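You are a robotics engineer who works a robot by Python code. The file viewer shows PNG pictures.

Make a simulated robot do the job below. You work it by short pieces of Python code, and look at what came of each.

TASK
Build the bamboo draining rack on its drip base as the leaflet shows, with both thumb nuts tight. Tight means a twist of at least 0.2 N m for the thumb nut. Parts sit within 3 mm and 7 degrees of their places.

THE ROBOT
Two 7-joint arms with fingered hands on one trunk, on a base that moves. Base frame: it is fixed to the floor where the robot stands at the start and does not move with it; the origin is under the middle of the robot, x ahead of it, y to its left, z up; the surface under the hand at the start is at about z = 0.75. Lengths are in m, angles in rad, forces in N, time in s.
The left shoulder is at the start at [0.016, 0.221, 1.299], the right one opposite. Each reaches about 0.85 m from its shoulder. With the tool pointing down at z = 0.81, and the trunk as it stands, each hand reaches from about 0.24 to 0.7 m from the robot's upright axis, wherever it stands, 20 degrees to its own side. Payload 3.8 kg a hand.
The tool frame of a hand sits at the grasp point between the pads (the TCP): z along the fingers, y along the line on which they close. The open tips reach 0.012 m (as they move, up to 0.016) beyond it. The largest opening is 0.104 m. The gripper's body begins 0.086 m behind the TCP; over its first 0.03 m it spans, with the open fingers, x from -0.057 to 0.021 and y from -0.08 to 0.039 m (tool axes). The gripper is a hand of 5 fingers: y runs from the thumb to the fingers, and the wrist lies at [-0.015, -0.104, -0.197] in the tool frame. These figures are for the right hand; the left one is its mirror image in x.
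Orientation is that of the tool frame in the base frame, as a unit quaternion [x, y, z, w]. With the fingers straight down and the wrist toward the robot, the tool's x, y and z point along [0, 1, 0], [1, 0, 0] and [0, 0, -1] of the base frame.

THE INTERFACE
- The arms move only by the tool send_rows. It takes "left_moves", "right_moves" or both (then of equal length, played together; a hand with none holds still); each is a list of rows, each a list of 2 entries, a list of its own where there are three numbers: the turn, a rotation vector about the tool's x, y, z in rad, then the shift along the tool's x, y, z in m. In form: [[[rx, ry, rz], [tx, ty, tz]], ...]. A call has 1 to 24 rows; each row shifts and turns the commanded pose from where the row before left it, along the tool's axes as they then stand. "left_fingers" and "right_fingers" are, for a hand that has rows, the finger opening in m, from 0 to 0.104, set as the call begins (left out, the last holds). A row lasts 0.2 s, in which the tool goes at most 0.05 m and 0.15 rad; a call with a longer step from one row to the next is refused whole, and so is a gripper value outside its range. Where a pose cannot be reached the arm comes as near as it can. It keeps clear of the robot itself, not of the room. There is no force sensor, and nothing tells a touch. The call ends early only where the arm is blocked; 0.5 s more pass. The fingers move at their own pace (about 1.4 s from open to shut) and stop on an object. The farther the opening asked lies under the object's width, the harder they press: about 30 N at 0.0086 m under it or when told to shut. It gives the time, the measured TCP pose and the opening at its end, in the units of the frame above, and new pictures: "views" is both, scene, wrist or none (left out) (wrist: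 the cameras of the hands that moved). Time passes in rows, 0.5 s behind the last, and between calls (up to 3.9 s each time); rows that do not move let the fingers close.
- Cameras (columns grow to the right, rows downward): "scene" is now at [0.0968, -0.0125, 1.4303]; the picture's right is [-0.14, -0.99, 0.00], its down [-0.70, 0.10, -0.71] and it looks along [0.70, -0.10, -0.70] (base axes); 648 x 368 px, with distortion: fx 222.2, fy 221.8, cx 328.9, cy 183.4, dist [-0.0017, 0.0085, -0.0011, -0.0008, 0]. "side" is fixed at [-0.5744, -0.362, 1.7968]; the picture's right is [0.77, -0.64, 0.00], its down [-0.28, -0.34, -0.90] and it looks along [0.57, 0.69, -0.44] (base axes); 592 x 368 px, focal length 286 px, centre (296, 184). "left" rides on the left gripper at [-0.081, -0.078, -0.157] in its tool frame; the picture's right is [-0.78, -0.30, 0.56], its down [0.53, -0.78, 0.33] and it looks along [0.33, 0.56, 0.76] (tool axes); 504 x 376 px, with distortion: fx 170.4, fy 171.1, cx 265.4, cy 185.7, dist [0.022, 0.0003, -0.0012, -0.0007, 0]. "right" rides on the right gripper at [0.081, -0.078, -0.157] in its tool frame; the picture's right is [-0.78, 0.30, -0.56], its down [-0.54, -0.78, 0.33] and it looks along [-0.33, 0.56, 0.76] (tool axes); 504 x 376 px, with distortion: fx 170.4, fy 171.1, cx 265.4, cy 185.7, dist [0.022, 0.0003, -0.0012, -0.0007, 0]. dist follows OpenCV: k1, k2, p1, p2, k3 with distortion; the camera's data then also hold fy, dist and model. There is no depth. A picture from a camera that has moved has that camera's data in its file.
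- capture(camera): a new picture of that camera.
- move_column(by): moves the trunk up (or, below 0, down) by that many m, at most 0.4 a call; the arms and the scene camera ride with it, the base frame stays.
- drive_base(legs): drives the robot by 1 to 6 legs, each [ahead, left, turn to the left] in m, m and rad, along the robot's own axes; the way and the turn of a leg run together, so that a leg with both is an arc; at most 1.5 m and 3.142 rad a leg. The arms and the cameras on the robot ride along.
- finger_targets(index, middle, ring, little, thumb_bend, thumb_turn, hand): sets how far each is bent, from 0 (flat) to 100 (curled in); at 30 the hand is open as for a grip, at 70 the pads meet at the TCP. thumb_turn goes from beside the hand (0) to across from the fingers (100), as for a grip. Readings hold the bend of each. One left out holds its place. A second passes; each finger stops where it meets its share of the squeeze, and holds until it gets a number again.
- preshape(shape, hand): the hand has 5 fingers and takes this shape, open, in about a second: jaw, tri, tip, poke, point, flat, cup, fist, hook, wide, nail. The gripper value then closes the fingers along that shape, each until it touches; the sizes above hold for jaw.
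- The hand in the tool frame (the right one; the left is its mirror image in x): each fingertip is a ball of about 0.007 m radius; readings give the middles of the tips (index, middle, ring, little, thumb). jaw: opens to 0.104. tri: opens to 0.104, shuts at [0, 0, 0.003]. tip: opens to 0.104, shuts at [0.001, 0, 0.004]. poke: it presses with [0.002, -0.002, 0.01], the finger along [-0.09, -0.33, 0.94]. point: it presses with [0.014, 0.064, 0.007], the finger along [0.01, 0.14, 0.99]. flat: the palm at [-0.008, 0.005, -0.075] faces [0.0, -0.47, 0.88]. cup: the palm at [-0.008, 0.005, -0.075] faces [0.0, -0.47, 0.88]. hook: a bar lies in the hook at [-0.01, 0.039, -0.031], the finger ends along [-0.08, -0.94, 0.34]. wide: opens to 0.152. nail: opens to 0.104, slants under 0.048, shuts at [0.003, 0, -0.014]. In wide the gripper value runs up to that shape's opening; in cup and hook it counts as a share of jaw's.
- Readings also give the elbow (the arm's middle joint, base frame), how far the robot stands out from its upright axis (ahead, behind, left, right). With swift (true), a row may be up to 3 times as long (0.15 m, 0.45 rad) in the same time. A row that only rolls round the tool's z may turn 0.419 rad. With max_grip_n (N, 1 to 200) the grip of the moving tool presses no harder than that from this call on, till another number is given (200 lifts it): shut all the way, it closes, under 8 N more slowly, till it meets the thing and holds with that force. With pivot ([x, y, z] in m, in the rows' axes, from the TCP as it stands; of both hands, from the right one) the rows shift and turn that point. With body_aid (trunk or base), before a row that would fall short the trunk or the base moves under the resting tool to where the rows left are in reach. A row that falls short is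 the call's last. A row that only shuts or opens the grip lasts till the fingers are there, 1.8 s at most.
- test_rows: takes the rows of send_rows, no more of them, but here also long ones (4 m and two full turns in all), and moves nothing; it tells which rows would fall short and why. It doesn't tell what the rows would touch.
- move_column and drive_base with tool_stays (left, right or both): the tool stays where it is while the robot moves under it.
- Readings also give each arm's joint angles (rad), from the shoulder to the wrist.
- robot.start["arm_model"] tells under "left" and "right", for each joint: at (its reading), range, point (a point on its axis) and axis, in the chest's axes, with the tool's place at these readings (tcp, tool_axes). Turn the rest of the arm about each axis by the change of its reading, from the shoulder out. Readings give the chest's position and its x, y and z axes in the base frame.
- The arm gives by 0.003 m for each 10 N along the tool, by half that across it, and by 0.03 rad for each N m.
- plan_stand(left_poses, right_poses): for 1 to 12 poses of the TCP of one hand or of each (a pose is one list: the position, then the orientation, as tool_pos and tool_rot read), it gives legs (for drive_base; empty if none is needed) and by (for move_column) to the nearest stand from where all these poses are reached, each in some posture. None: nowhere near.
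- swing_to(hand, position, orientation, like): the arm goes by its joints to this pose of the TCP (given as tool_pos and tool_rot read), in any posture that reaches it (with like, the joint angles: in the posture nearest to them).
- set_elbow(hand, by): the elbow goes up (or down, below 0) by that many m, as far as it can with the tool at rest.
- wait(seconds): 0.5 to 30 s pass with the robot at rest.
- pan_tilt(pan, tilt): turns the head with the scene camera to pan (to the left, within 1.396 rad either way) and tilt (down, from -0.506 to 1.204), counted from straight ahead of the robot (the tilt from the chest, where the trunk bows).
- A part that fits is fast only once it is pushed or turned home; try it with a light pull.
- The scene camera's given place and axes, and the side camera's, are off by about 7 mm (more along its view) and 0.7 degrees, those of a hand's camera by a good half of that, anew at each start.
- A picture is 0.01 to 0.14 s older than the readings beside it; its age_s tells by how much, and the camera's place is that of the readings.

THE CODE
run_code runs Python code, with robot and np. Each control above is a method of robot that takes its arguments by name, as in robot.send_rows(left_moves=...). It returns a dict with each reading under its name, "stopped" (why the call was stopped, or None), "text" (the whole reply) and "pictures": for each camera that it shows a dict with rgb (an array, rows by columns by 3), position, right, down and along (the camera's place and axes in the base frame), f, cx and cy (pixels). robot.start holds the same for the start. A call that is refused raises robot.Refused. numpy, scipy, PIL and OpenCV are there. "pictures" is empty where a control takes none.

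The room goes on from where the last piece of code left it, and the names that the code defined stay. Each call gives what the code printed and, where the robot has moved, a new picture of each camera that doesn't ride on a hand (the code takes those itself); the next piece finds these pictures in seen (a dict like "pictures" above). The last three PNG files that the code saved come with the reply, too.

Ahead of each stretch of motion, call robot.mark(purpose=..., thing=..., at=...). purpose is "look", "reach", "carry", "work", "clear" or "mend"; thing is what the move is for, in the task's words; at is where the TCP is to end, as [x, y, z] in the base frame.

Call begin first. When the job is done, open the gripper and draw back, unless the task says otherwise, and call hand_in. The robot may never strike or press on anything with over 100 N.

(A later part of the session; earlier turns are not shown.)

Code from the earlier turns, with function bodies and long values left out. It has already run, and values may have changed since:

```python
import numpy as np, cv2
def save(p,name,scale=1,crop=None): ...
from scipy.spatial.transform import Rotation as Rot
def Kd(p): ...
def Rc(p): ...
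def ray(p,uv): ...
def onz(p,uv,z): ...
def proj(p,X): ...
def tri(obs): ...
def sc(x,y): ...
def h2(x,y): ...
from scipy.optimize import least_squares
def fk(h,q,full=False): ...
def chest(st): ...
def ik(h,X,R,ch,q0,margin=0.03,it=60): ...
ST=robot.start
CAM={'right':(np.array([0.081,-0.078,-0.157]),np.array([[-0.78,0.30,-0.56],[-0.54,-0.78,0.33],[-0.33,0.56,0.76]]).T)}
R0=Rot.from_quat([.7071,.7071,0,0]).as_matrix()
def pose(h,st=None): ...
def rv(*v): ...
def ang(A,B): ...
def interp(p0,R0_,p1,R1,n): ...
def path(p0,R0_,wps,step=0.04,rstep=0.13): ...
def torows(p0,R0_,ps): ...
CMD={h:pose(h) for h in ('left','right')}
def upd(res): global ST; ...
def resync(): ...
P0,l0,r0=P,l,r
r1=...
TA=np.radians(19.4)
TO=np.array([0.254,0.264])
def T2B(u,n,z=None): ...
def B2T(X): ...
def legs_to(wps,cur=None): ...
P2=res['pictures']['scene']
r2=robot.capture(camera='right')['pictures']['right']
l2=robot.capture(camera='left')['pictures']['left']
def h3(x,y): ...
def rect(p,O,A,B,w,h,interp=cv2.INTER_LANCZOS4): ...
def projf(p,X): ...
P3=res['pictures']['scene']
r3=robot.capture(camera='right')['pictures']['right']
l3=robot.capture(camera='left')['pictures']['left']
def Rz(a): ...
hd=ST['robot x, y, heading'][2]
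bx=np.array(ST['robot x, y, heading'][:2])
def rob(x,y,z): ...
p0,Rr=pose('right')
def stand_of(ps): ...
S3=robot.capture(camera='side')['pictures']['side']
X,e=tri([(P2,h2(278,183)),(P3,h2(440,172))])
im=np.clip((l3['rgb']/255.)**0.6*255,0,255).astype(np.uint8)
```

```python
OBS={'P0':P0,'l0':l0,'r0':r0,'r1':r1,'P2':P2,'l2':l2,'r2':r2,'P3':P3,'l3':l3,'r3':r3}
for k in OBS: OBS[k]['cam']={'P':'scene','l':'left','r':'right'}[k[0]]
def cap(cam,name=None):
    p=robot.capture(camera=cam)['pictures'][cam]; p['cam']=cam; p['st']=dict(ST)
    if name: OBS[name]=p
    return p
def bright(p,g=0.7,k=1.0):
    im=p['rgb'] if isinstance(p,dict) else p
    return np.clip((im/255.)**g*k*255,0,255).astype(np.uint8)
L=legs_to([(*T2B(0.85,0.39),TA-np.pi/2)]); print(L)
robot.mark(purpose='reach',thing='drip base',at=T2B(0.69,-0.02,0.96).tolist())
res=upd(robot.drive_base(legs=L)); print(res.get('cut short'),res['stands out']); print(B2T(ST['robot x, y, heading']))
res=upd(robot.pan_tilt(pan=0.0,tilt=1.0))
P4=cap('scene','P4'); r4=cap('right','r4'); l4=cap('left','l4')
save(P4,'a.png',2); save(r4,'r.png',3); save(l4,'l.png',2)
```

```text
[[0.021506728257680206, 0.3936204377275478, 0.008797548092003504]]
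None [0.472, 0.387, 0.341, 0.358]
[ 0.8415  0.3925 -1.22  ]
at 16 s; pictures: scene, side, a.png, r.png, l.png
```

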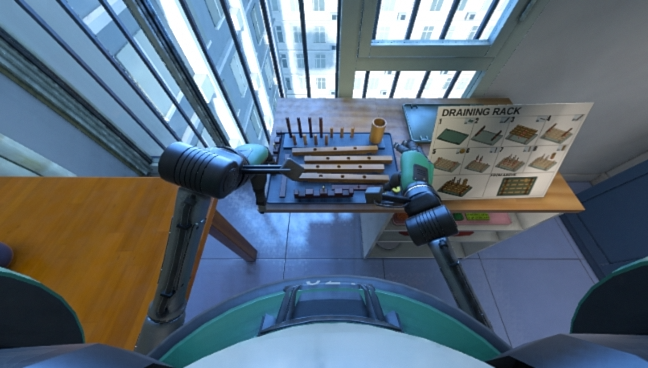

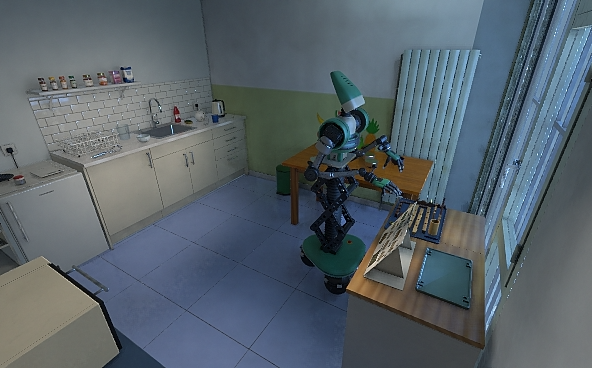

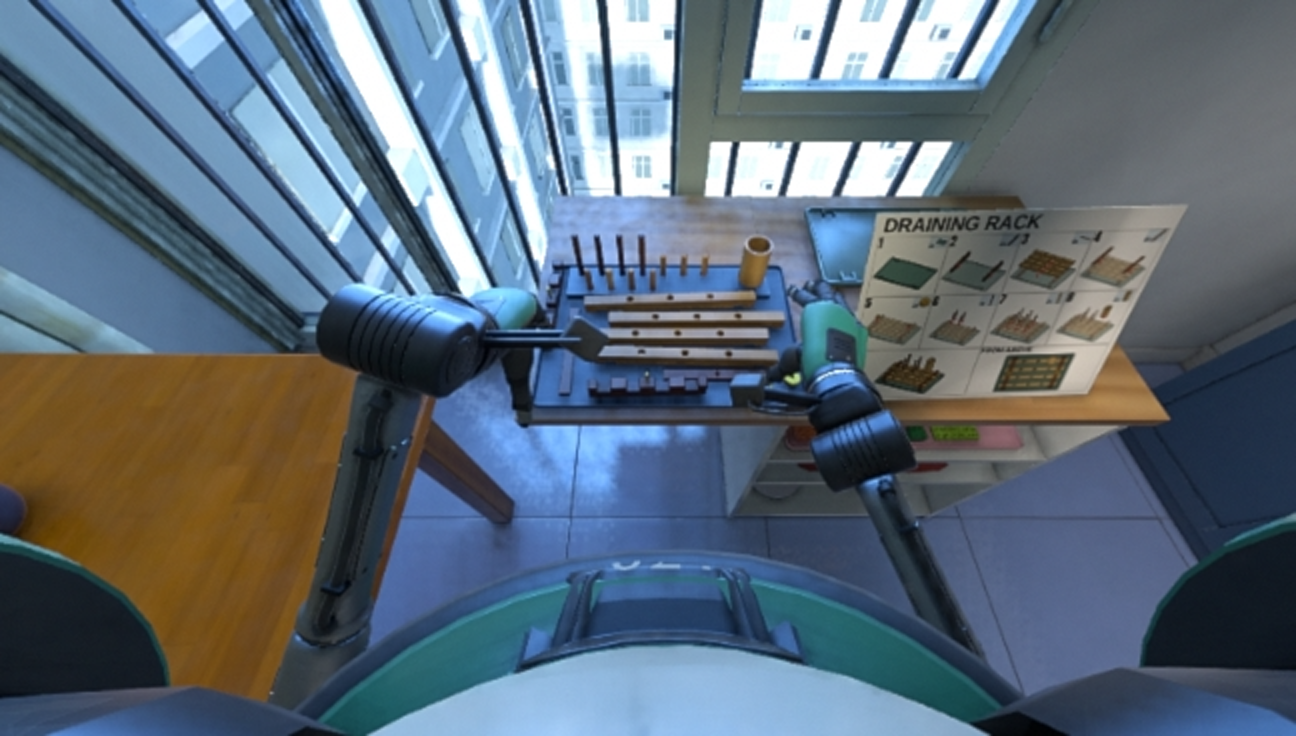

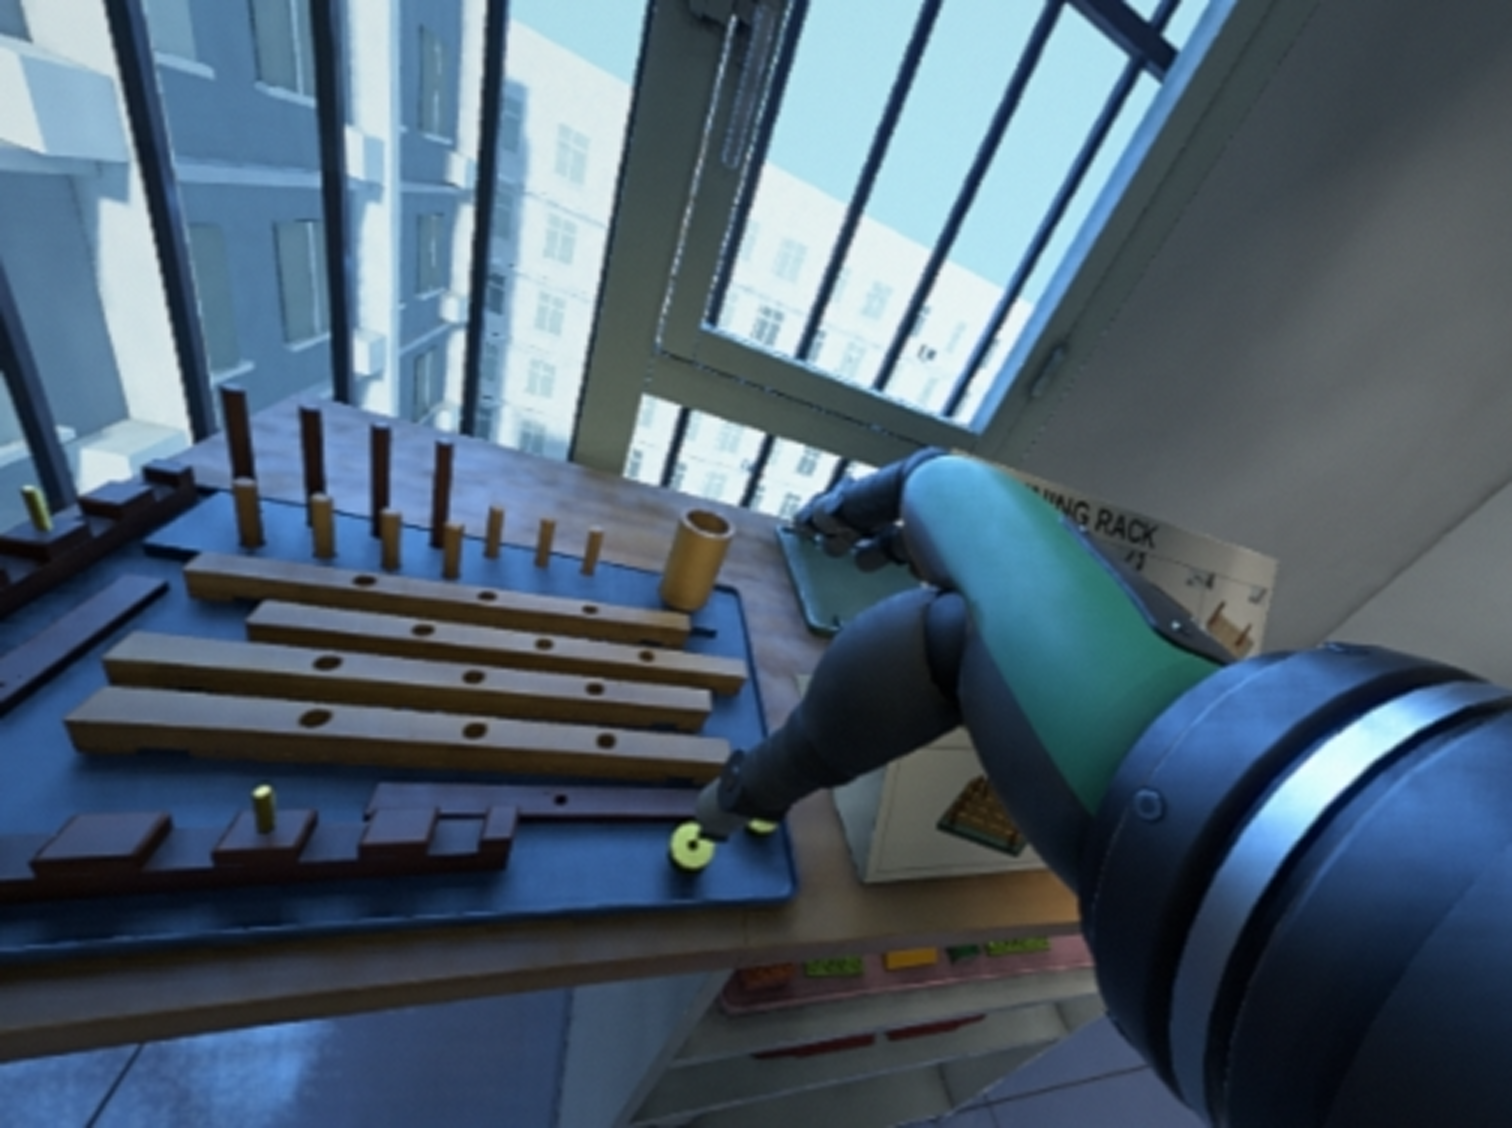

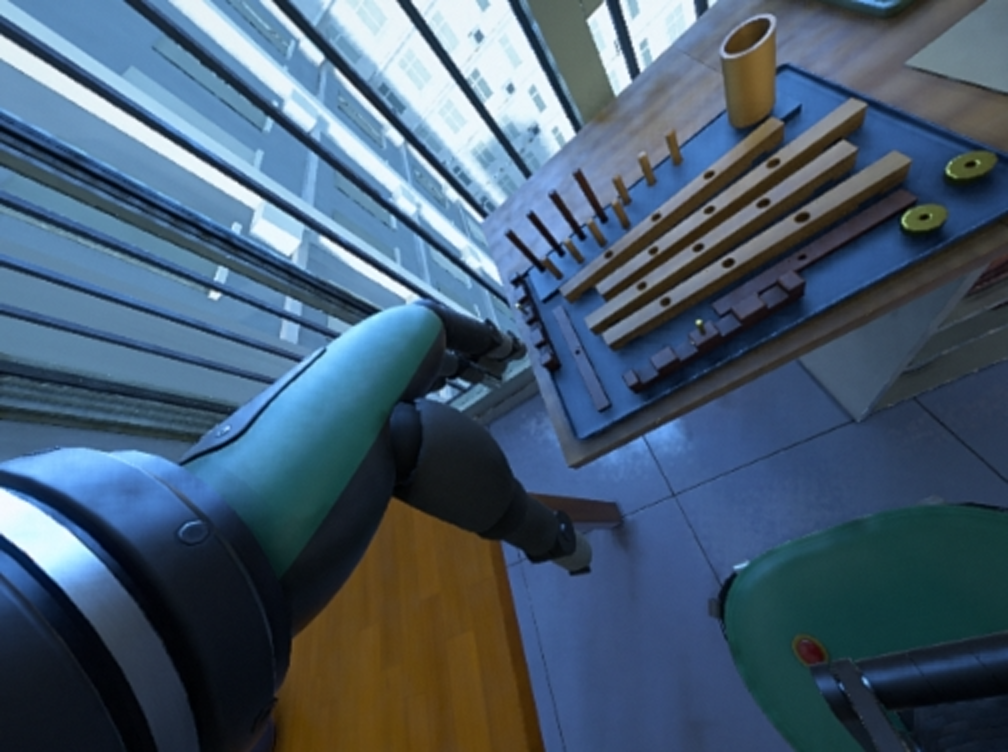

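```python
L=legs_to([(*T2B(0.89,0.213),TA-np.pi/2)]); print(L)
robot.mark(purpose='reach',thing='drip base',at=T2B(0.73,-0.2,0.96).tolist())
res=upd(robot.drive_base(legs=L)); print(res.get('cut short'),res['stands out']); print(B2T(ST['robot x, y, heading']))
print(res['text'])
P5=cap('scene','P5'); r5=cap('right','r5'); l5=cap('left','l5')
save(P5,'a.png',2); save(r5,'r.png',3); save(l5,'l.png',3)
```

```text
[[0.1797229746708634, 0.047587526059590546, -0.012202451907996625]]
None [0.472, 0.38, 0.343, 0.345]
[ 0.8838  0.218  -1.238 ]
time: 18.6
left_tool_pos: [1.2575, 0.485, 1.0016]
left_tool_rot: [0.986, 0.166, 0.0, -0.001]
left_grip_width: 0.1039
left_shape: jaw
left_bend: [30.0, 30.0, 30.0, 30.0, 30.0, 97.0]
left_fingertips: [[-0.0061, 0.0584, 0.0035], [0.0102, 0.059, 0.0039], [0.0284, 0.06, -0.0005], [0.0431, 0.057, -0.0196], [-0.0004, -0.0591, 0.0021]]
left_joint angles: [-0.154, 0.185, -0.342, 2.51, -0.129, -1.679, 0.351]
left_elbow: [1.2645, 0.8561, 1.0061]
right_tool_pos: [1.0018, 0.3217, 0.9587]
right_tool_rot: [0.954, 0.019, 0.16, 0.252]
right_grip_width: 0.1037
right_shape: jaw
right_bend: [30.0, 30.0, 30.0, 30.0, 30.0, 97.0]
right_fingertips: [[0.006, 0.0576, 0.0035], [-0.011, 0.0595, 0.0049], [-0.0282, 0.0588, 0.001], [-0.0436, 0.0562, -0.0188], [-0.0001, -0.0593, 0.0021]]
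right_joint angles: [-0.485, 0.18, -0.243, 2.297, -0.571, -0.684, 0.963]
right_elbow: [0.7341, 0.7703, 1.0282]
trunk travel left (down, up): [-0.369, 0.087]
robot x, y, heading: [1.0152, 0.7632, -1.238]
stands out: [0.472, 0.38, 0.343, 0.345]
chest position: [1.0118, 0.7841, 1.2988]
chest axes: [[0.3274, -0.9446, -0.0223], [0.9448, 0.3275, -0.0004], [0.0077, -0.0209, 0.9998]]
head pan, tilt: [-0.002, 0.998]
at 19 s; pictures: scene, side, a.png, r.png, l.png
```

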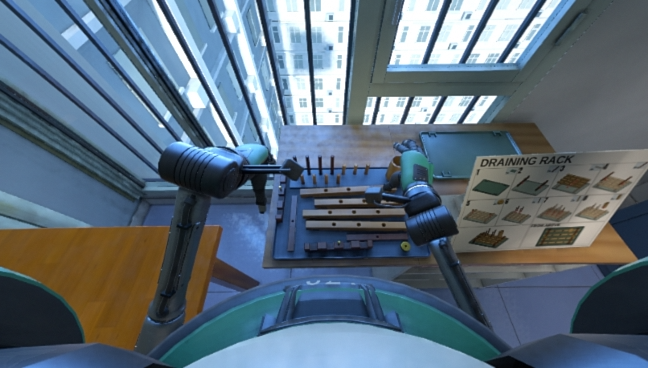

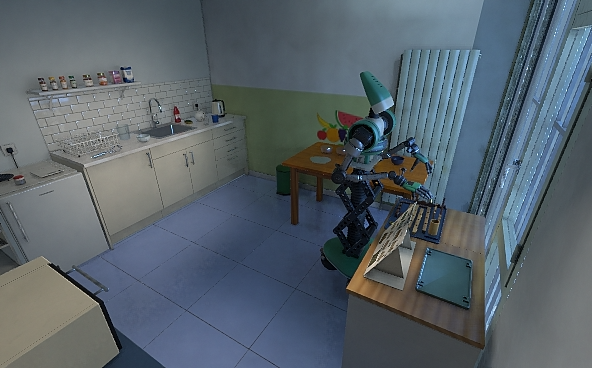

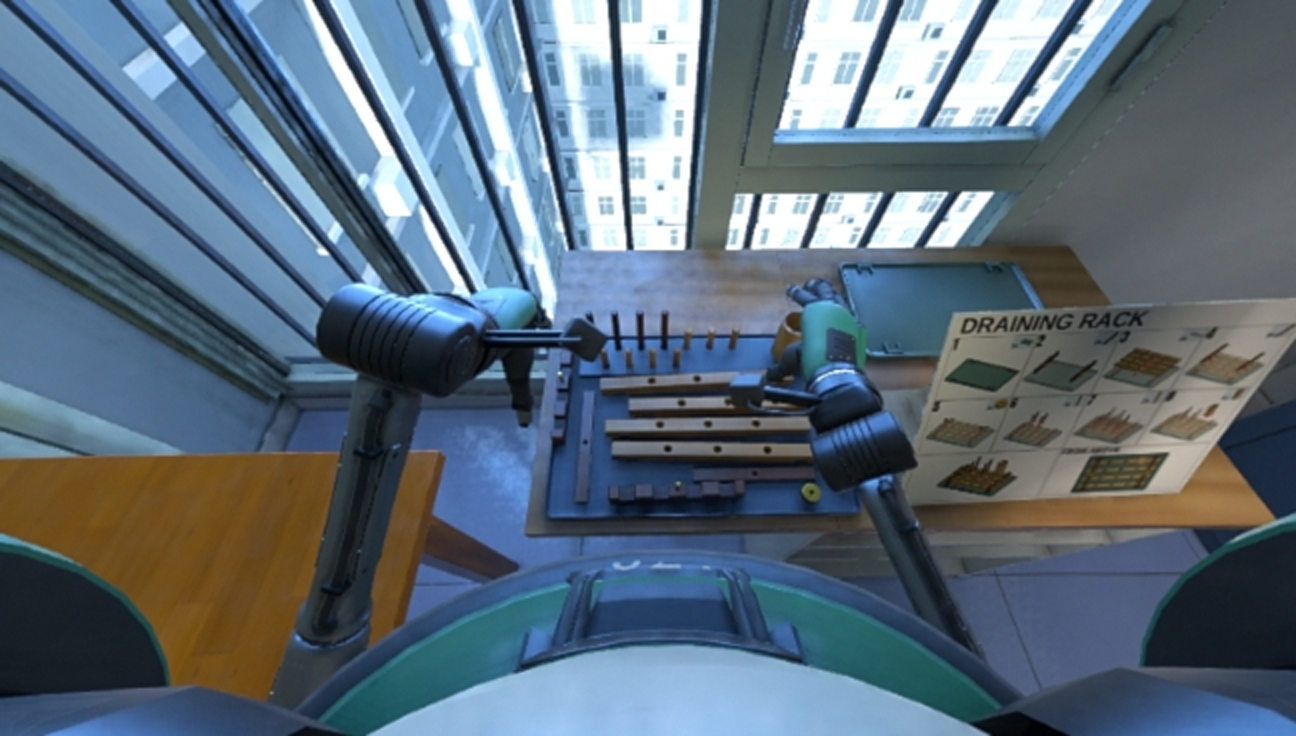

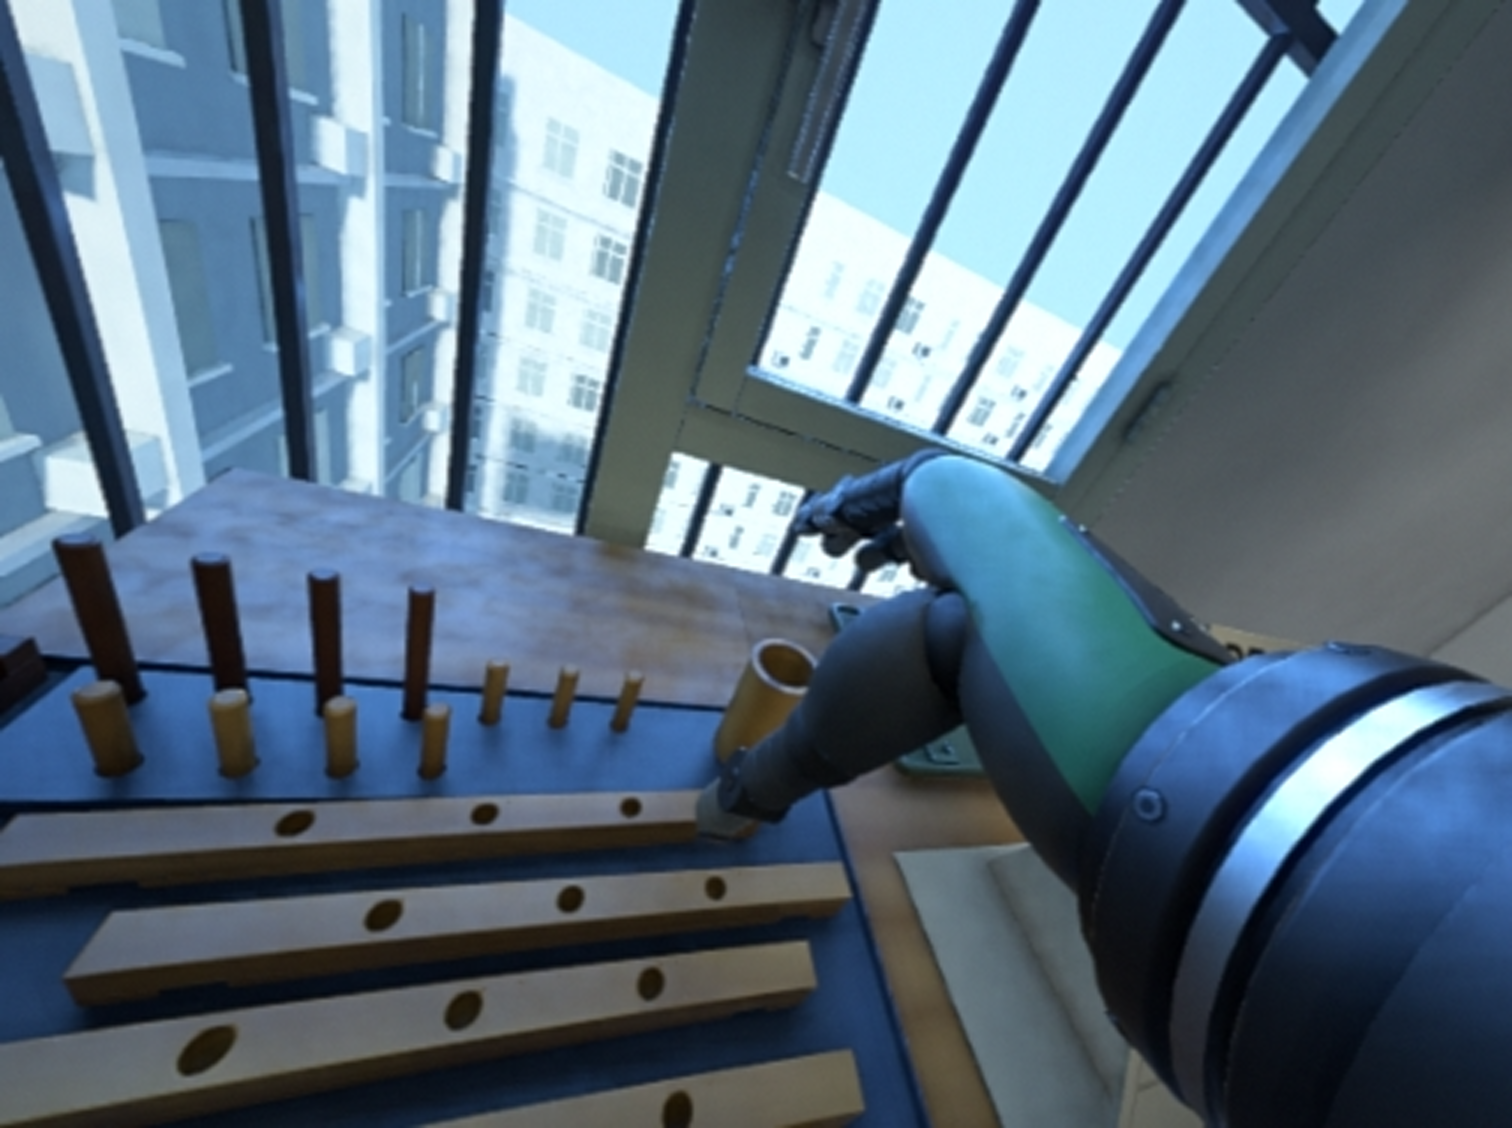

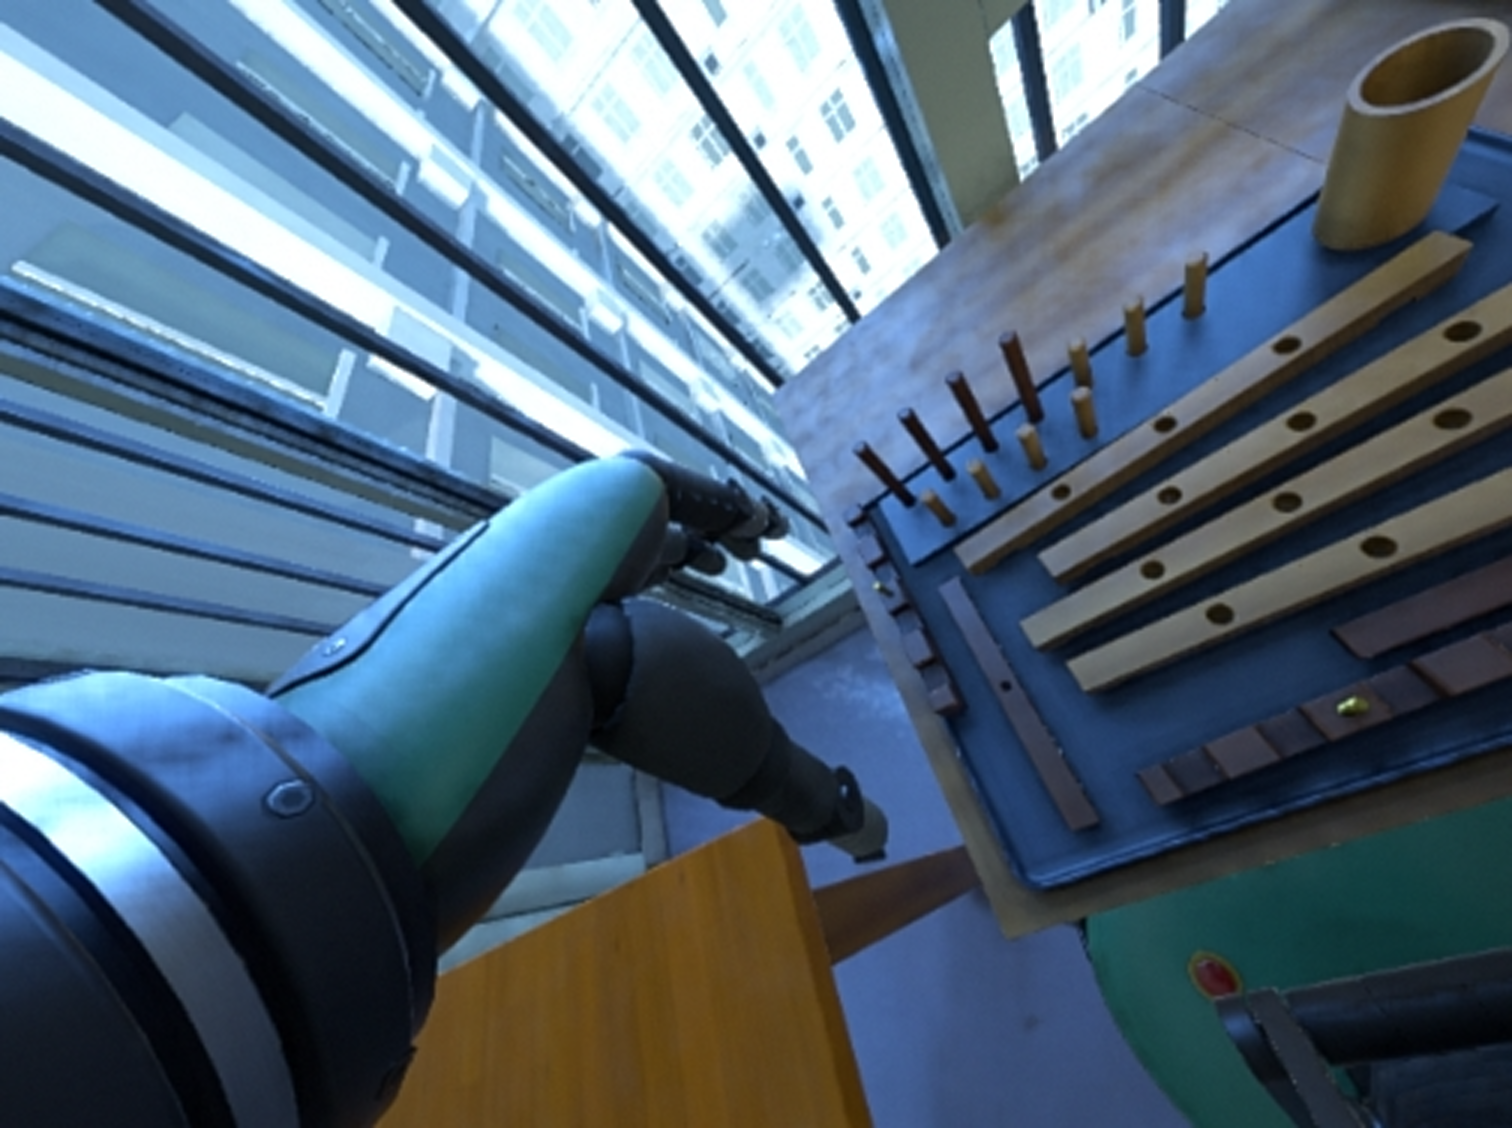

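```python
WA=TA-np.pi/2; RW=Rz(WA); OW=np.r_[TO,0]
def B2W(X): return (np.array(X,float)-OW)@RW
def W2B(X): return np.array(X,float)@RW.T+OW
CAL={c:np.zeros(6) for c in('scene','left','right')}
def cw(p,cal=None,dp=None):
    cal=CAL[p['cam']] if cal is None else cal
    R_=RW.T@Rc(p); o=B2W(p['position'])
    o=o+R_@cal[3:6]; R_=R_@rv(cal[:3])
    dp=p.get('dp') if dp is None else dp
    if dp is not None: R_=rv(dp[:3])@R_; o=o+dp[3:]
    return {**p,'position':o,'right':R_[:,0],'down':R_[:,1],'along':R_[:,2]}
def blob(p,uv,rad,dark=True,ch=0,up=8):
    im=p['rgb'].astype(np.float32); g=im[...,ch] if ch is not None else im.mean(2)
    n=int(rad*2*up)|1
    M=np.array([[1/up,0,uv[0]-(n//2)/up],[0,1/up,uv[1]-(n//2)/up]],np.float32)
    w=cv2.warpAffine(g,M,(n,n),flags=cv2.INTER_CUBIC|cv2.WARP_INVERSE_MAP,borderMode=cv2.BORDER_REPLICATE)
    if not dark: w=-w
    c=n//2; k=max(2,int(up*0.8))
    lo=w[c-k:c+k+1,c-k:c+k+1].min(); hi=np.percentile(w,70)
    for fr in (0.5,0.42,0.35,0.28):
        m=(w<lo+fr*(hi-lo)).astype(np.uint8); nl,lab=cv2.connectedComponents(m)
        sub=w[c-k:c+k+1,c-k:c+k+1]; iy,ix=np.unravel_index(sub.argmin(),sub.shape)
        mm=lab==lab[c-k+iy,c-k+ix]
        if not(mm[0].any() or mm[-1].any() or mm[:,0].any() or mm[:,-1].any()):
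            ys,xs=np.nonzero(mm); return np.array([uv[0]+(xs.mean()-c)/up,uv[1]+(ys.mean()-c)/up])
    return None
FE={}
def addholes(name,s,d,rad):
    for k,xy in d.items():
        uv=((np.array(xy)+.5)/s-.5); b=blob(OBS[name],uv,rad)
        if b is None or np.linalg.norm(b-uv)>1.3: print('manual',name,k); b=uv
        FE.setdefault(k,{})[name]=b
def sl(*rows):
    return {f'S{i+1}{"abc"[j]}':xy for i,rw in enumerate(rows) for j,xy in enumerate(rw) if xy}
addholes('r4',3,{**sl([(364,580),(487,596),(590,609)],[(423,629),(544,644),(647,656)],[(327,662),(473,677),(595,688)],[(315,717),(474,730),(606,740)]),'barB':(560,799),'nut1':(692,845)},7)
addholes('l4',2,{**sl([(608,254),(657,217),(711,174)],[(654,250),(709,210),(773,162)],[(642,284),(698,247),(764,203)],[(666,301),(728,263),(802,217)]),'barB':(801,257),'barA':(578,352),'nut1':(926,217),'nut2':(974,164)},5.5)
addholes('P4',2,sl([(629,299),(670,298),(711,297)],[(653,316),(697,316),(740,316)],[(633,333),(678,333),(722,333)],[(639,353),(685,353),(730,353)]),3.5)
addholes('r5',3,sl([(294,823),(484,813),(630,806)],[(383,914),(570,898),(715,887)],[(206,1050),(463,1010),(650,984)],[None,None,(677,1109)]),13)
addholes('l5',3,{**sl([(1061,491),(1165,424),(1287,344)],[(1169,495),(1300,421),(1463,330)],[(1153,569),(1287,502),(1452,418)],[(1219,613),(1379,546)]),'barA':(1006,686)},8)
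addholes('P5',2,{**sl([(652,380),(698,379)],[(682,403),(729,403)],[(657,424),(706,424),(756,424)],[(668,448),(719,449),(768,449)]),'barA':(585,441),'barB':(755,473),'nut1':(811,491)},3.5)
def addpts(name,s,d):
    for k,xy in d.items(): FE.setdefault(k,{})[name]=((np.array(xy)+.5)/s-.5)
def pegs(Ls,Ss): return {**{f'L{i+1}':x for i,x in enumerate(Ls) if x},**{f'p{i+1}':x for i,x in enumerate(Ss) if x}}
addpts('r5',3,pegs([(78,540),(210,558),(324,573),(422,589)],[(97,688),(229,695),(340,702),(438,708),(498,664),(570,670),(635,675)]))
addpts('l5',3,pegs([(860,447),(905,412),(954,375),(1008,335)],[(927,495),(974,464),(1026,429),(1081,391),(1077,343),(1134,301),(1197,256)]))
addpts('r4',3,pegs([(232,389),(310,408),(380,426),(445,442)],[(244,483),(321,497),(391,511),(455,524),(496,508),(549,520),(597,531)]))
addpts('r4',3,{'cup':(707,523),'win':(700,325),'tfl':(297,395),'studB':(262,790),'studA':(29,490)})
addpts('r5',3,{'cup':(786,666),'win':(747,369),'tfl':(235,468)})
addpts('l5',3,{'cup':(1428,66),'tfl':(772,393),'tnl':(1007,939),'dine':(768,818),'studB':(1346,709),'studA':(877,586)})
addpts('l4',2,{'cup':(749,35),'tfl':(482,223),'tnl':(570,466),'studB':(699,322)})
addpts('P4',2,{'cup':(758,244),'win':(742,90),'tfl':(555,197),'tnr':(1170,419)})
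addpts('P5',2,{'win':(774,142),'tfl':(564,251),'tnl':(525,534),'dine':(442,452),'studB':(678,484)})
def BA(names=None,posesig=(0.002,0.0005),verbose=True,feats=None):
    keys=[k for k in FE if (feats is None or k in feats) and len([n for n in FE[k] if names is None or n in names])>=2]
    pics=sorted({n for k in keys for n in FE[k] if names is None or n in names})
    X0=np.array([tri([(cw(OBS[n]),FE[k][n]) for n in FE[k] if n in pics])[0] for k in keys])
    cams=['scene','left','right']
    idx={n:[i for i,k in enumerate(keys) if n in FE[k]] for n in pics}
    uvs={n:np.array([FE[keys[i]][n] for i in idx[n]]) for n in pics}
    sg={n:np.array([0.2 if keys[i][0]=='S' or keys[i][:3] in('bar','nut','hol') else 0.45 for i in idx[n]]) for n in pics}
    def f(x,raw=False):
        cal=x[:18].reshape(3,6); dp=x[18:18+6*len(pics)].reshape(-1,6); X=x[18+6*len(pics):].reshape(-1,3); o=[]
        for j,n in enumerate(pics):
            c=cw(OBS[n],cal[cams.index(OBS[n]['cam'])],dp[j]); e=projf(c,X[idx[n]])-uvs[n]
            o.append(e if raw else (e/sg[n][:,None]).ravel())
        if raw: return o
        o.append((cal/np.array([[.01]*3+[.007]*3,[.006]*3+[.004]*3,[.006]*3+[.004]*3])).ravel())
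        o.append((dp/np.array([[(posesig[0] if not OBS[n].get('old') else .004)]*3+[(posesig[1] if not OBS[n].get('old') else .002)]*3 for n in pics])).ravel())
        return np.concatenate(o)
    x0=np.r_[np.ravel([CAL[c] for c in cams]),np.zeros(6*len(pics)),X0.ravel()]
    s=least_squares(f,x0,loss='soft_l1',f_scale=2.0,x_scale=1e-3,max_nfev=30)
    cov=np.linalg.inv(s.jac.T@s.jac); sd=np.sqrt(np.diag(cov))
    for i,c in enumerate(cams):
        CAL[c]=s.x[6*i:6*i+6]
        if verbose: print(c,(CAL[c]*1e3).round(1),'+-',(sd[6*i:6*i+6]*1e3).round(1))
    E=f(s.x,True)
    for j,n in enumerate(pics):
        OBS[n]['dp']=s.x[18+6*j:24+6*j]
        if verbose: print(n,'rms',np.sqrt((E[j]**2).mean()).round(2),(OBS[n]['dp']*1e3).round(1),[(keys[i],e.round(1).tolist()) for i,e in zip(idx[n],E[j]) if np.linalg.norm(e)>1])
    return dict(zip(keys,s.x[18+6*len(pics):].reshape(-1,3)))
for n in ('P4','l4','r4'): OBS[n]['old']=True
PT=BA()
for k,v in PT.items(): print(k,v)
```

```text
manual l4 nut2
manual P4 S4a
manual r5 S4c
manual P5 S2b
scene [ 4.2  3.4  9.3  1.4 -3.9 -1.2] +- [5.  5.5 4.6 4.  3.7 3.7]
left [-4.3 -2.2 -6.8 -0.2  1.1  4. ] +- [4.5 4.3 4.4 2.8 2.9 3. ]
right [-4.3  2.8  0.5  2.7 -0.2 -2. ] +- [4.5 4.4 4.3 3.  2.8 2.9]
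P4 rms 0.29 [-0.1 -1.4 -1.2  0.2 -0.2 -0.9] [('S4a', [0.9, -0.7])]
P5 rms 0.3 [ 0.1  0.2 -0.1 -0.   0.   0.1] [('studB', [-1.0, -0.6])]
l4 rms 0.3 [ 0.5 -1.4 -1.3  0.5  0.1 -1.1] [('cup', [-1.0, 0.2]), ('studB', [-1.3, 0.5])]
l5 rms 0.39 [-0.2  0.4  1.2 -0.   0.   0. ] [('studB', [0.9, -2.4])]
r4 rms 0.16 [ 0.6 -2.1 -1.  -0.5  0.1  0.3] []
r5 rms 0.18 [-0.2  0.9 -0.2 -0.  -0.   0. ] []
S1a [0.2361 0.8922 0.7818]
S1b [0.2392 0.8177 0.7815]
S1c [0.2429 0.7428 0.7806]
S2a [0.1944 0.845  0.7811]
S2b [0.1952 0.7701 0.7808]
S2c [0.1959 0.6954 0.7806]
S3a [0.1572 0.8803 0.7816]
S3b [0.157  0.8057 0.7813]
S3c [0.157  0.7306 0.7805]
S4a [0.1176 0.8692 0.7811]
S4b [0.1157 0.7944 0.7806]
S4c [0.1151 0.7188 0.7782]
barB [0.0829 0.7397 0.7641]
nut1 [0.0519 0.6612 0.7685]
barA [0.1362 0.996  0.7678]
L1 [0.312  0.9891 0.8655]
L2 [0.3112 0.9492 0.8665]
L3 [0.3115 0.9096 0.8666]
L4 [0.3106 0.8695 0.8667]
p1 [0.2753 0.97   0.8178]
p2 [0.2746 0.9298 0.8188]
p3 [0.2728 0.8896 0.8204]
p4 [0.2732 0.8497 0.8201]
p5 [0.3096 0.8301 0.8188]
p6 [0.3115 0.7899 0.8176]
p7 [0.3124 0.7497 0.8172]
cup [0.2914 0.6609 0.8613]
win [0.5849 0.6805 0.9755]
tfl [0.5689 1.0723 0.753 ]
studB [0.0564 0.8597 0.809 ]
studA [0.2328 1.0365 0.8136]
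tnl [0.0042 1.0746 0.7515]
dine [0.122  1.2108 0.778 ]
at 19 s; pictures: none, as the robot has not moved
```

```python
def ortho(p,xr,yr,z,res=0.0005,grid=0.02,g=0.7,k=1.1):
    c=cw(p); w=int(round((yr[1]-yr[0])/res)); h=int(round((xr[1]-xr[0])/res))
    im=rect(c,np.array([xr[1],yr[1],z]),np.array([0,yr[0]-yr[1],0]),np.array([xr[0]-xr[1],0,0]),w,h,cv2.INTER_CUBIC)
    im=np.ascontiguousarray(bright(im,g,k))
    if grid:
        for x in np.arange(np.ceil(xr[0]/grid-1e-6)*grid,xr[1],grid):
            r_=int(round((xr[1]-x)/res-.5)); cv2.line(im,(0,r_),(8,r_),(255,255,0),1); cv2.putText(im,f'{x*1e3:.0f}',(10,r_+4),0,0.38,(255,255,0),1)
            for y in np.arange(np.ceil(yr[0]/grid-1e-6)*grid,yr[1],grid):
                cc=int(round((yr[1]-y)/res-.5)); cv2.circle(im,(cc,r_),1,(255,60,60),-1)
        for y in np.arange(np.ceil(yr[0]/grid-1e-6)*grid,yr[1],grid):
            cc=int(round((yr[1]-y)/res-.5)); cv2.line(im,(cc,0),(cc,8),(255,255,0),1); cv2.putText(im,f'{y*1e3:.0f}',(cc-12,20),0,0.38,(255,255,0),1)
    return im
a=ortho(r0,(0.25,0.59),(0.13,0.65),0.762); b=ortho(P5,(0.25,0.59),(0.13,0.65),0.762)
save(np.vstack([a,b]),'a.png')
save(np.vstack([ortho(l5,(0,0.36),(0.58,1.1),0.76),ortho(l4,(0,0.36),(0.58,1.1),0.76)]),'b.png')
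save(bright(r0),'c.png',8,(45,135,215,215))
```

```text
at 19 s; pictures: a.png, b.png, c.png
```

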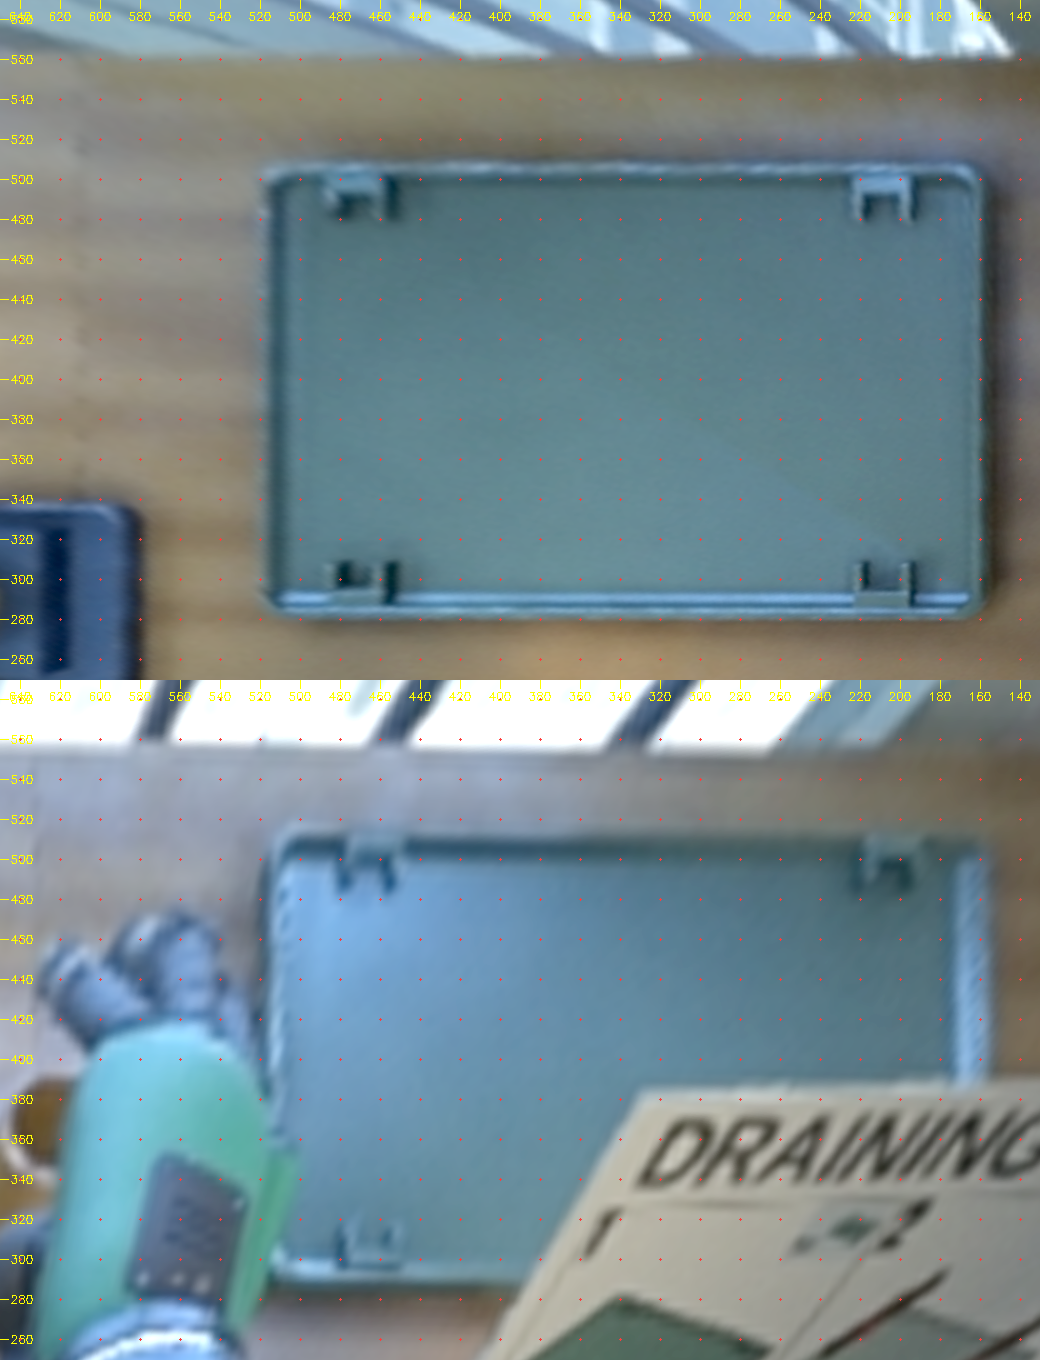

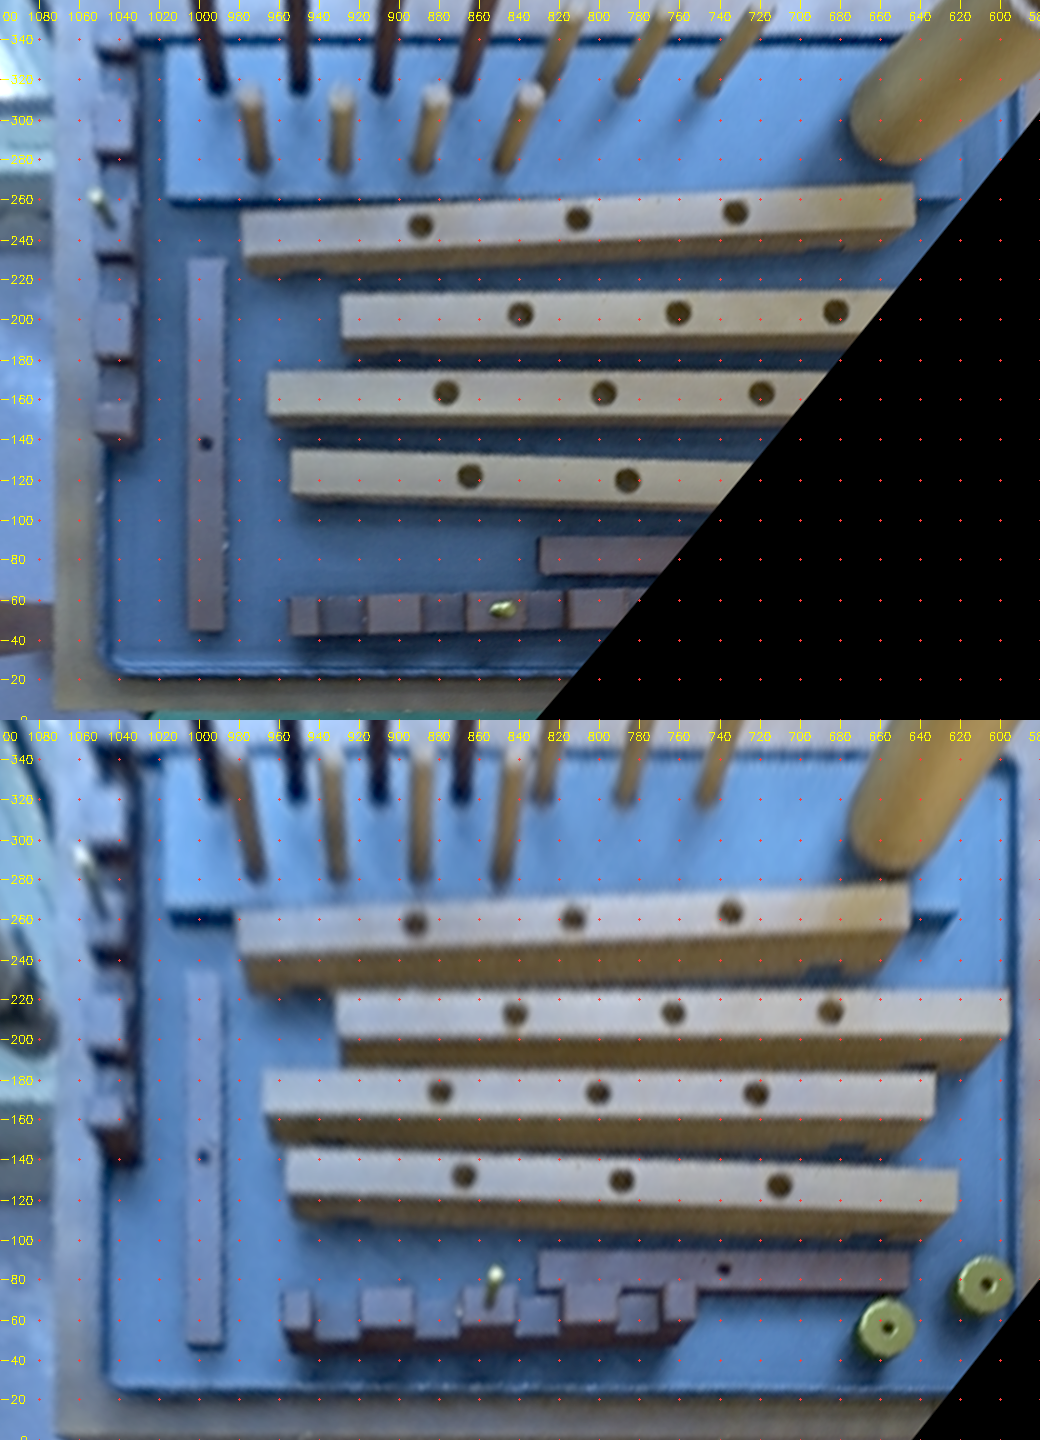

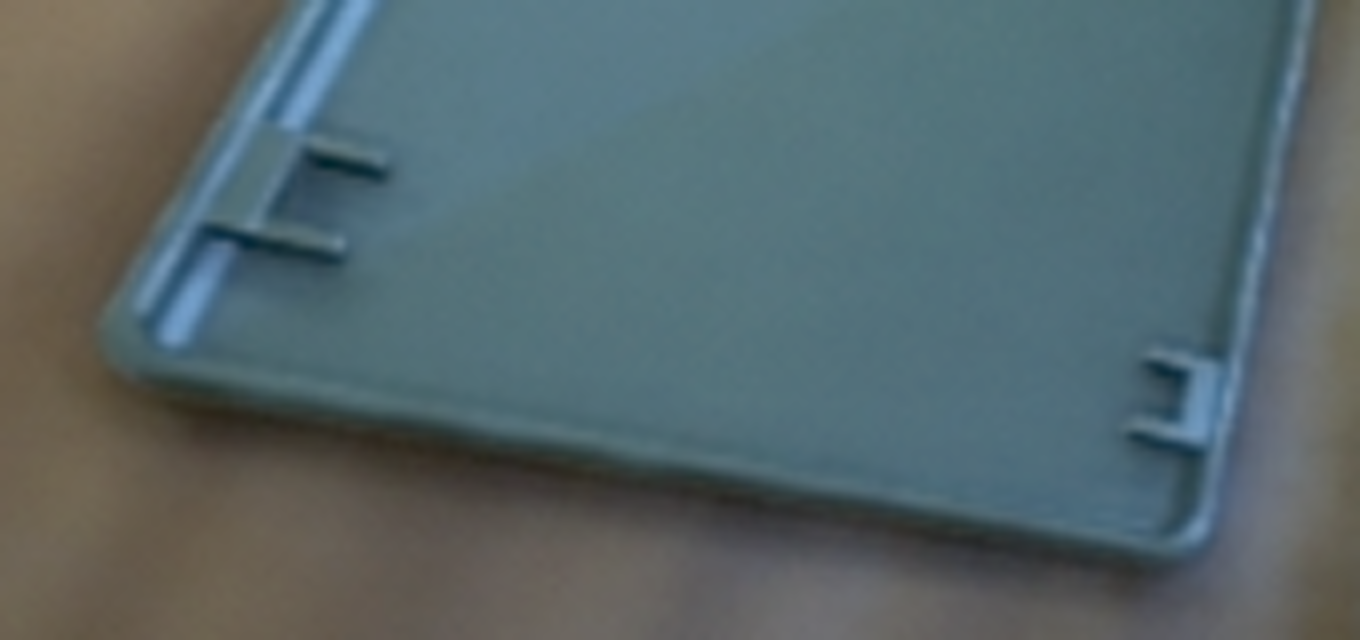

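```python
def wpose(h,st=None):
    p,R_=pose(h,st); return B2W(p),RW.T@R_
def wch(st=None):
    cp,cR=chest(st or ST); return B2W(cp),RW.T@cR
def Rw(yaw=0,pitch=0,roll=0):
    # yaw about z; pitch>0: fingers point ahead (+X); roll>0: fingers point left (+Y); degrees, world axes
    return rv(np.radians(roll),0,0)@rv(0,-np.radians(pitch),0)@Rz(np.radians(yaw))@R0
for n in ('l4','l5','r4','r5'):
    p=OBS[n];h=p['cam'];X,Rt=pose(h,p['st'])
    print(n,Rt.T@(p['position']-X),Rot.from_matrix((Rt.T@Rc(p))@CAM[h][1].T).as_rotvec())
for i in range(3):
    q=cap('right'); print(q['position'],q['along'],np.abs(q['rgb'].astype(int)-r5['rgb']).mean())
print(wpose('left'),wpose('right'),wch())
def sim(h,ps,ch,q=None,show=True):
    q=np.array(ST[h+'_joint angles']) if q is None else q; out=[]
    for X,R_ in ps:
        q,e=ik(h,X,R_,ch,q); x,r_,pts,ax=fk(h,q,True); pts=pts@ch[1].T+ch[0]; out.append((q,e,pts[3],pts[5]))
    if show: print(h,'maxerr',round(max(o[1] for o in out),4),'q',q.round(2),'elbow',out[-1][2],'wrist',out[-1][3])
    return out
for yaw in (-90,):
  for pitch in (0,15):
    o=sim('right',path(*wpose('right'),[([0.396,0.53,0.93],Rw(yaw,pitch))]),wch())
o=sim('left',path(*wpose('left'),[([0.36,1.08,0.96],Rw(0))]),wch())
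```

```text
l4 [-0.0809 -0.0759 -0.158 ] [0.0008 0.0004 0.0017]
l5 [-0.0812 -0.0768 -0.1567] [-0.0029 -0.0018  0.0006]
r4 [ 0.0805 -0.0787 -0.16  ] [-0.0023 -0.0008  0.0029]
r5 [ 0.0821 -0.0783 -0.1581] [-0.0023 -0.0022 -0.0001]
[1.0333 0.4747 1.0747] [-0.1024 -0.8859 -0.4524] 1.8899882500281437
[1.0333 0.4747 1.0747] [-0.1024 -0.8859 -0.4524] 10.039962217156367
[1.0333 0.4747 1.0747] [-0.1024 -0.8859 -0.4524] 7.475900244849713
(array([0.1249, 1.0199, 1.0016]), array([[ 0.005 ,  1.    , -0.002 ],
       [ 1.    , -0.005 ,  0.0003],
       [ 0.0003, -0.002 , -1.    ]])) (array([0.194 , 0.7245, 0.9587]), array([[ 0.2046,  0.8079,  0.5526],
       [ 0.9331, -0.3316,  0.1393],
       [ 0.2958,  0.4871, -0.8217]])) (array([-0.2389,  0.8875,  1.2988]), array([[ 0.9997,  0.0049,  0.0223],
       [-0.0049,  0.9999,  0.0003],
       [-0.0223, -0.0004,  0.9998]]))
right maxerr 0.0002 q [ 0.97 -0.04  0.24  0.65 -0.86 -1.51  1.46] elbow [0.0543 0.6684 1.1518] wrist [0.3809 0.6345 1.1272]
right maxerr 0.0002 q [ 0.71 -0.11  0.27  1.09 -0.85 -1.38  1.47] elbow [0.0066 0.6895 1.0912] wrist [0.3303 0.6344 1.1166]
left maxerr 0.0 q [ 0.45  0.14 -0.16  1.6   0.1  -1.36  0.17] elbow [-0.0508  1.144   1.0466] wrist [0.2555 1.095  1.1572]
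at 19 s; pictures: none, as the robot has not moved
```

```python
LOG=[]
def go(step=0.04,rstep=0.13,test=False,views=None,quiet=False,base='meas',**kw):
    """left=/right=: list of (X_W,R_W[,step]); lf/rf finger opening"""
    hs=[h for h in('left','right') if kw.get(h) is not None]
    st={h:(wpose(h) if base=='meas' else CMD[h]) for h in hs}
    ps={h:path(*st[h],kw[h],step,rstep) for h in hs}
    n=max(len(v) for v in ps.values())
    for h in hs:
        if len(ps[h])<n and len(kw[h])==1: ps[h]=interp(*st[h],*ps[h][-1],n)
        ps[h]+= [ps[h][-1]]*(n-len(ps[h])+kw.get('hold',0))
    rows={h:torows(*st[h],ps[h]) for h in hs}; n+=kw.get('hold',0)
    if test:
        if n>24:
            rows={h:torows(*st[h],[ps[h][int(round(i))] for i in np.linspace(0,n-1,24)]) for h in hs}
        t=robot.test_rows(**{h+'_moves':rows[h] for h in hs}); txt=[x for x in t['text'].split('\n') if 'fingertips' not in x]; print('TEST',n,'rows:',txt); return 'fall short' not in t['text']
    for i in range(0,n,24):
        a={h+'_moves':rows[h][i:i+24] for h in hs}
        if i==0:
            for h in hs:
                if kw.get(h[0]+'f') is not None: a[h+'_fingers']=kw[h[0]+'f']
            if kw.get('grip'): a['max_grip_n']=kw['grip']
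        if kw.get('aid'): a['body_aid']=kw['aid']
        res=upd(robot.send_rows(**a)); LOG.append(res['text'])
        extra={k:v for k,v in res.items() if k not in robot.start and 'allow a turn' not in k}
        if extra: print('NOTE',extra)
        if res.get('stopped') or any('short' in k for k in extra): break
    for h in hs:
        CMD[h]=ps[h][-1]
        if not quiet: rep(h)
    return res
def rep(h):
    X,R_=wpose(h); c=CMD[h]
    print(h,'at',X,'err mm',((X-c[0])*1e3).round(1),'rot mrad',(Rot.from_matrix(R_@c[1].T).as_rotvec()*1e3).round(0),'grip',ST[h+'_grip_width'],'elbow',B2W(ST[h+'_elbow']).round(3),'q',np.round(ST[h+'_joint angles'],2))
def mark(purpose,thing,X): robot.mark(purpose=purpose,thing=thing,at=W2B(X).round(4).tolist())
CMD={h:wpose(h) for h in('left','right')}
a=dict(right=[([0.385,0.55,0.93],Rw(-90,8))],left=[([0.34,1.07,0.96],Rw(0))],rf=0.04)
if go(test=True,**a):
    mark('reach','drip base',[0.385,0.55,0.93]); go(**a)
    r6=cap('right','r6'); l6=cap('left','l6'); P6=cap('scene','P6'); save(r6,'r.png',2); save(l6,'l.png',2)
```

```text
TEST 11 rows: ['every row is in reach']
left at [0.3383 1.0687 0.9614] err mm [-1.7 -1.3  1.4] rot mrad [-0. -2.  1.] grip 0.1039 elbow [-0.066  1.17   1.047] q [ 0.41  0.23 -0.26  1.7   0.15 -1.39  0.29]
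right at [0.3868 0.5506 0.9307] err mm [1.8 0.6 0.7] rot mrad [-1. -1. -4.] grip 0.0393 elbow [0.018 0.621 1.108] q [ 0.78  0.18 -0.29  1.   -0.33 -1.65  1.68]
at 21 s; pictures: scene, side, r.png, l.png
```

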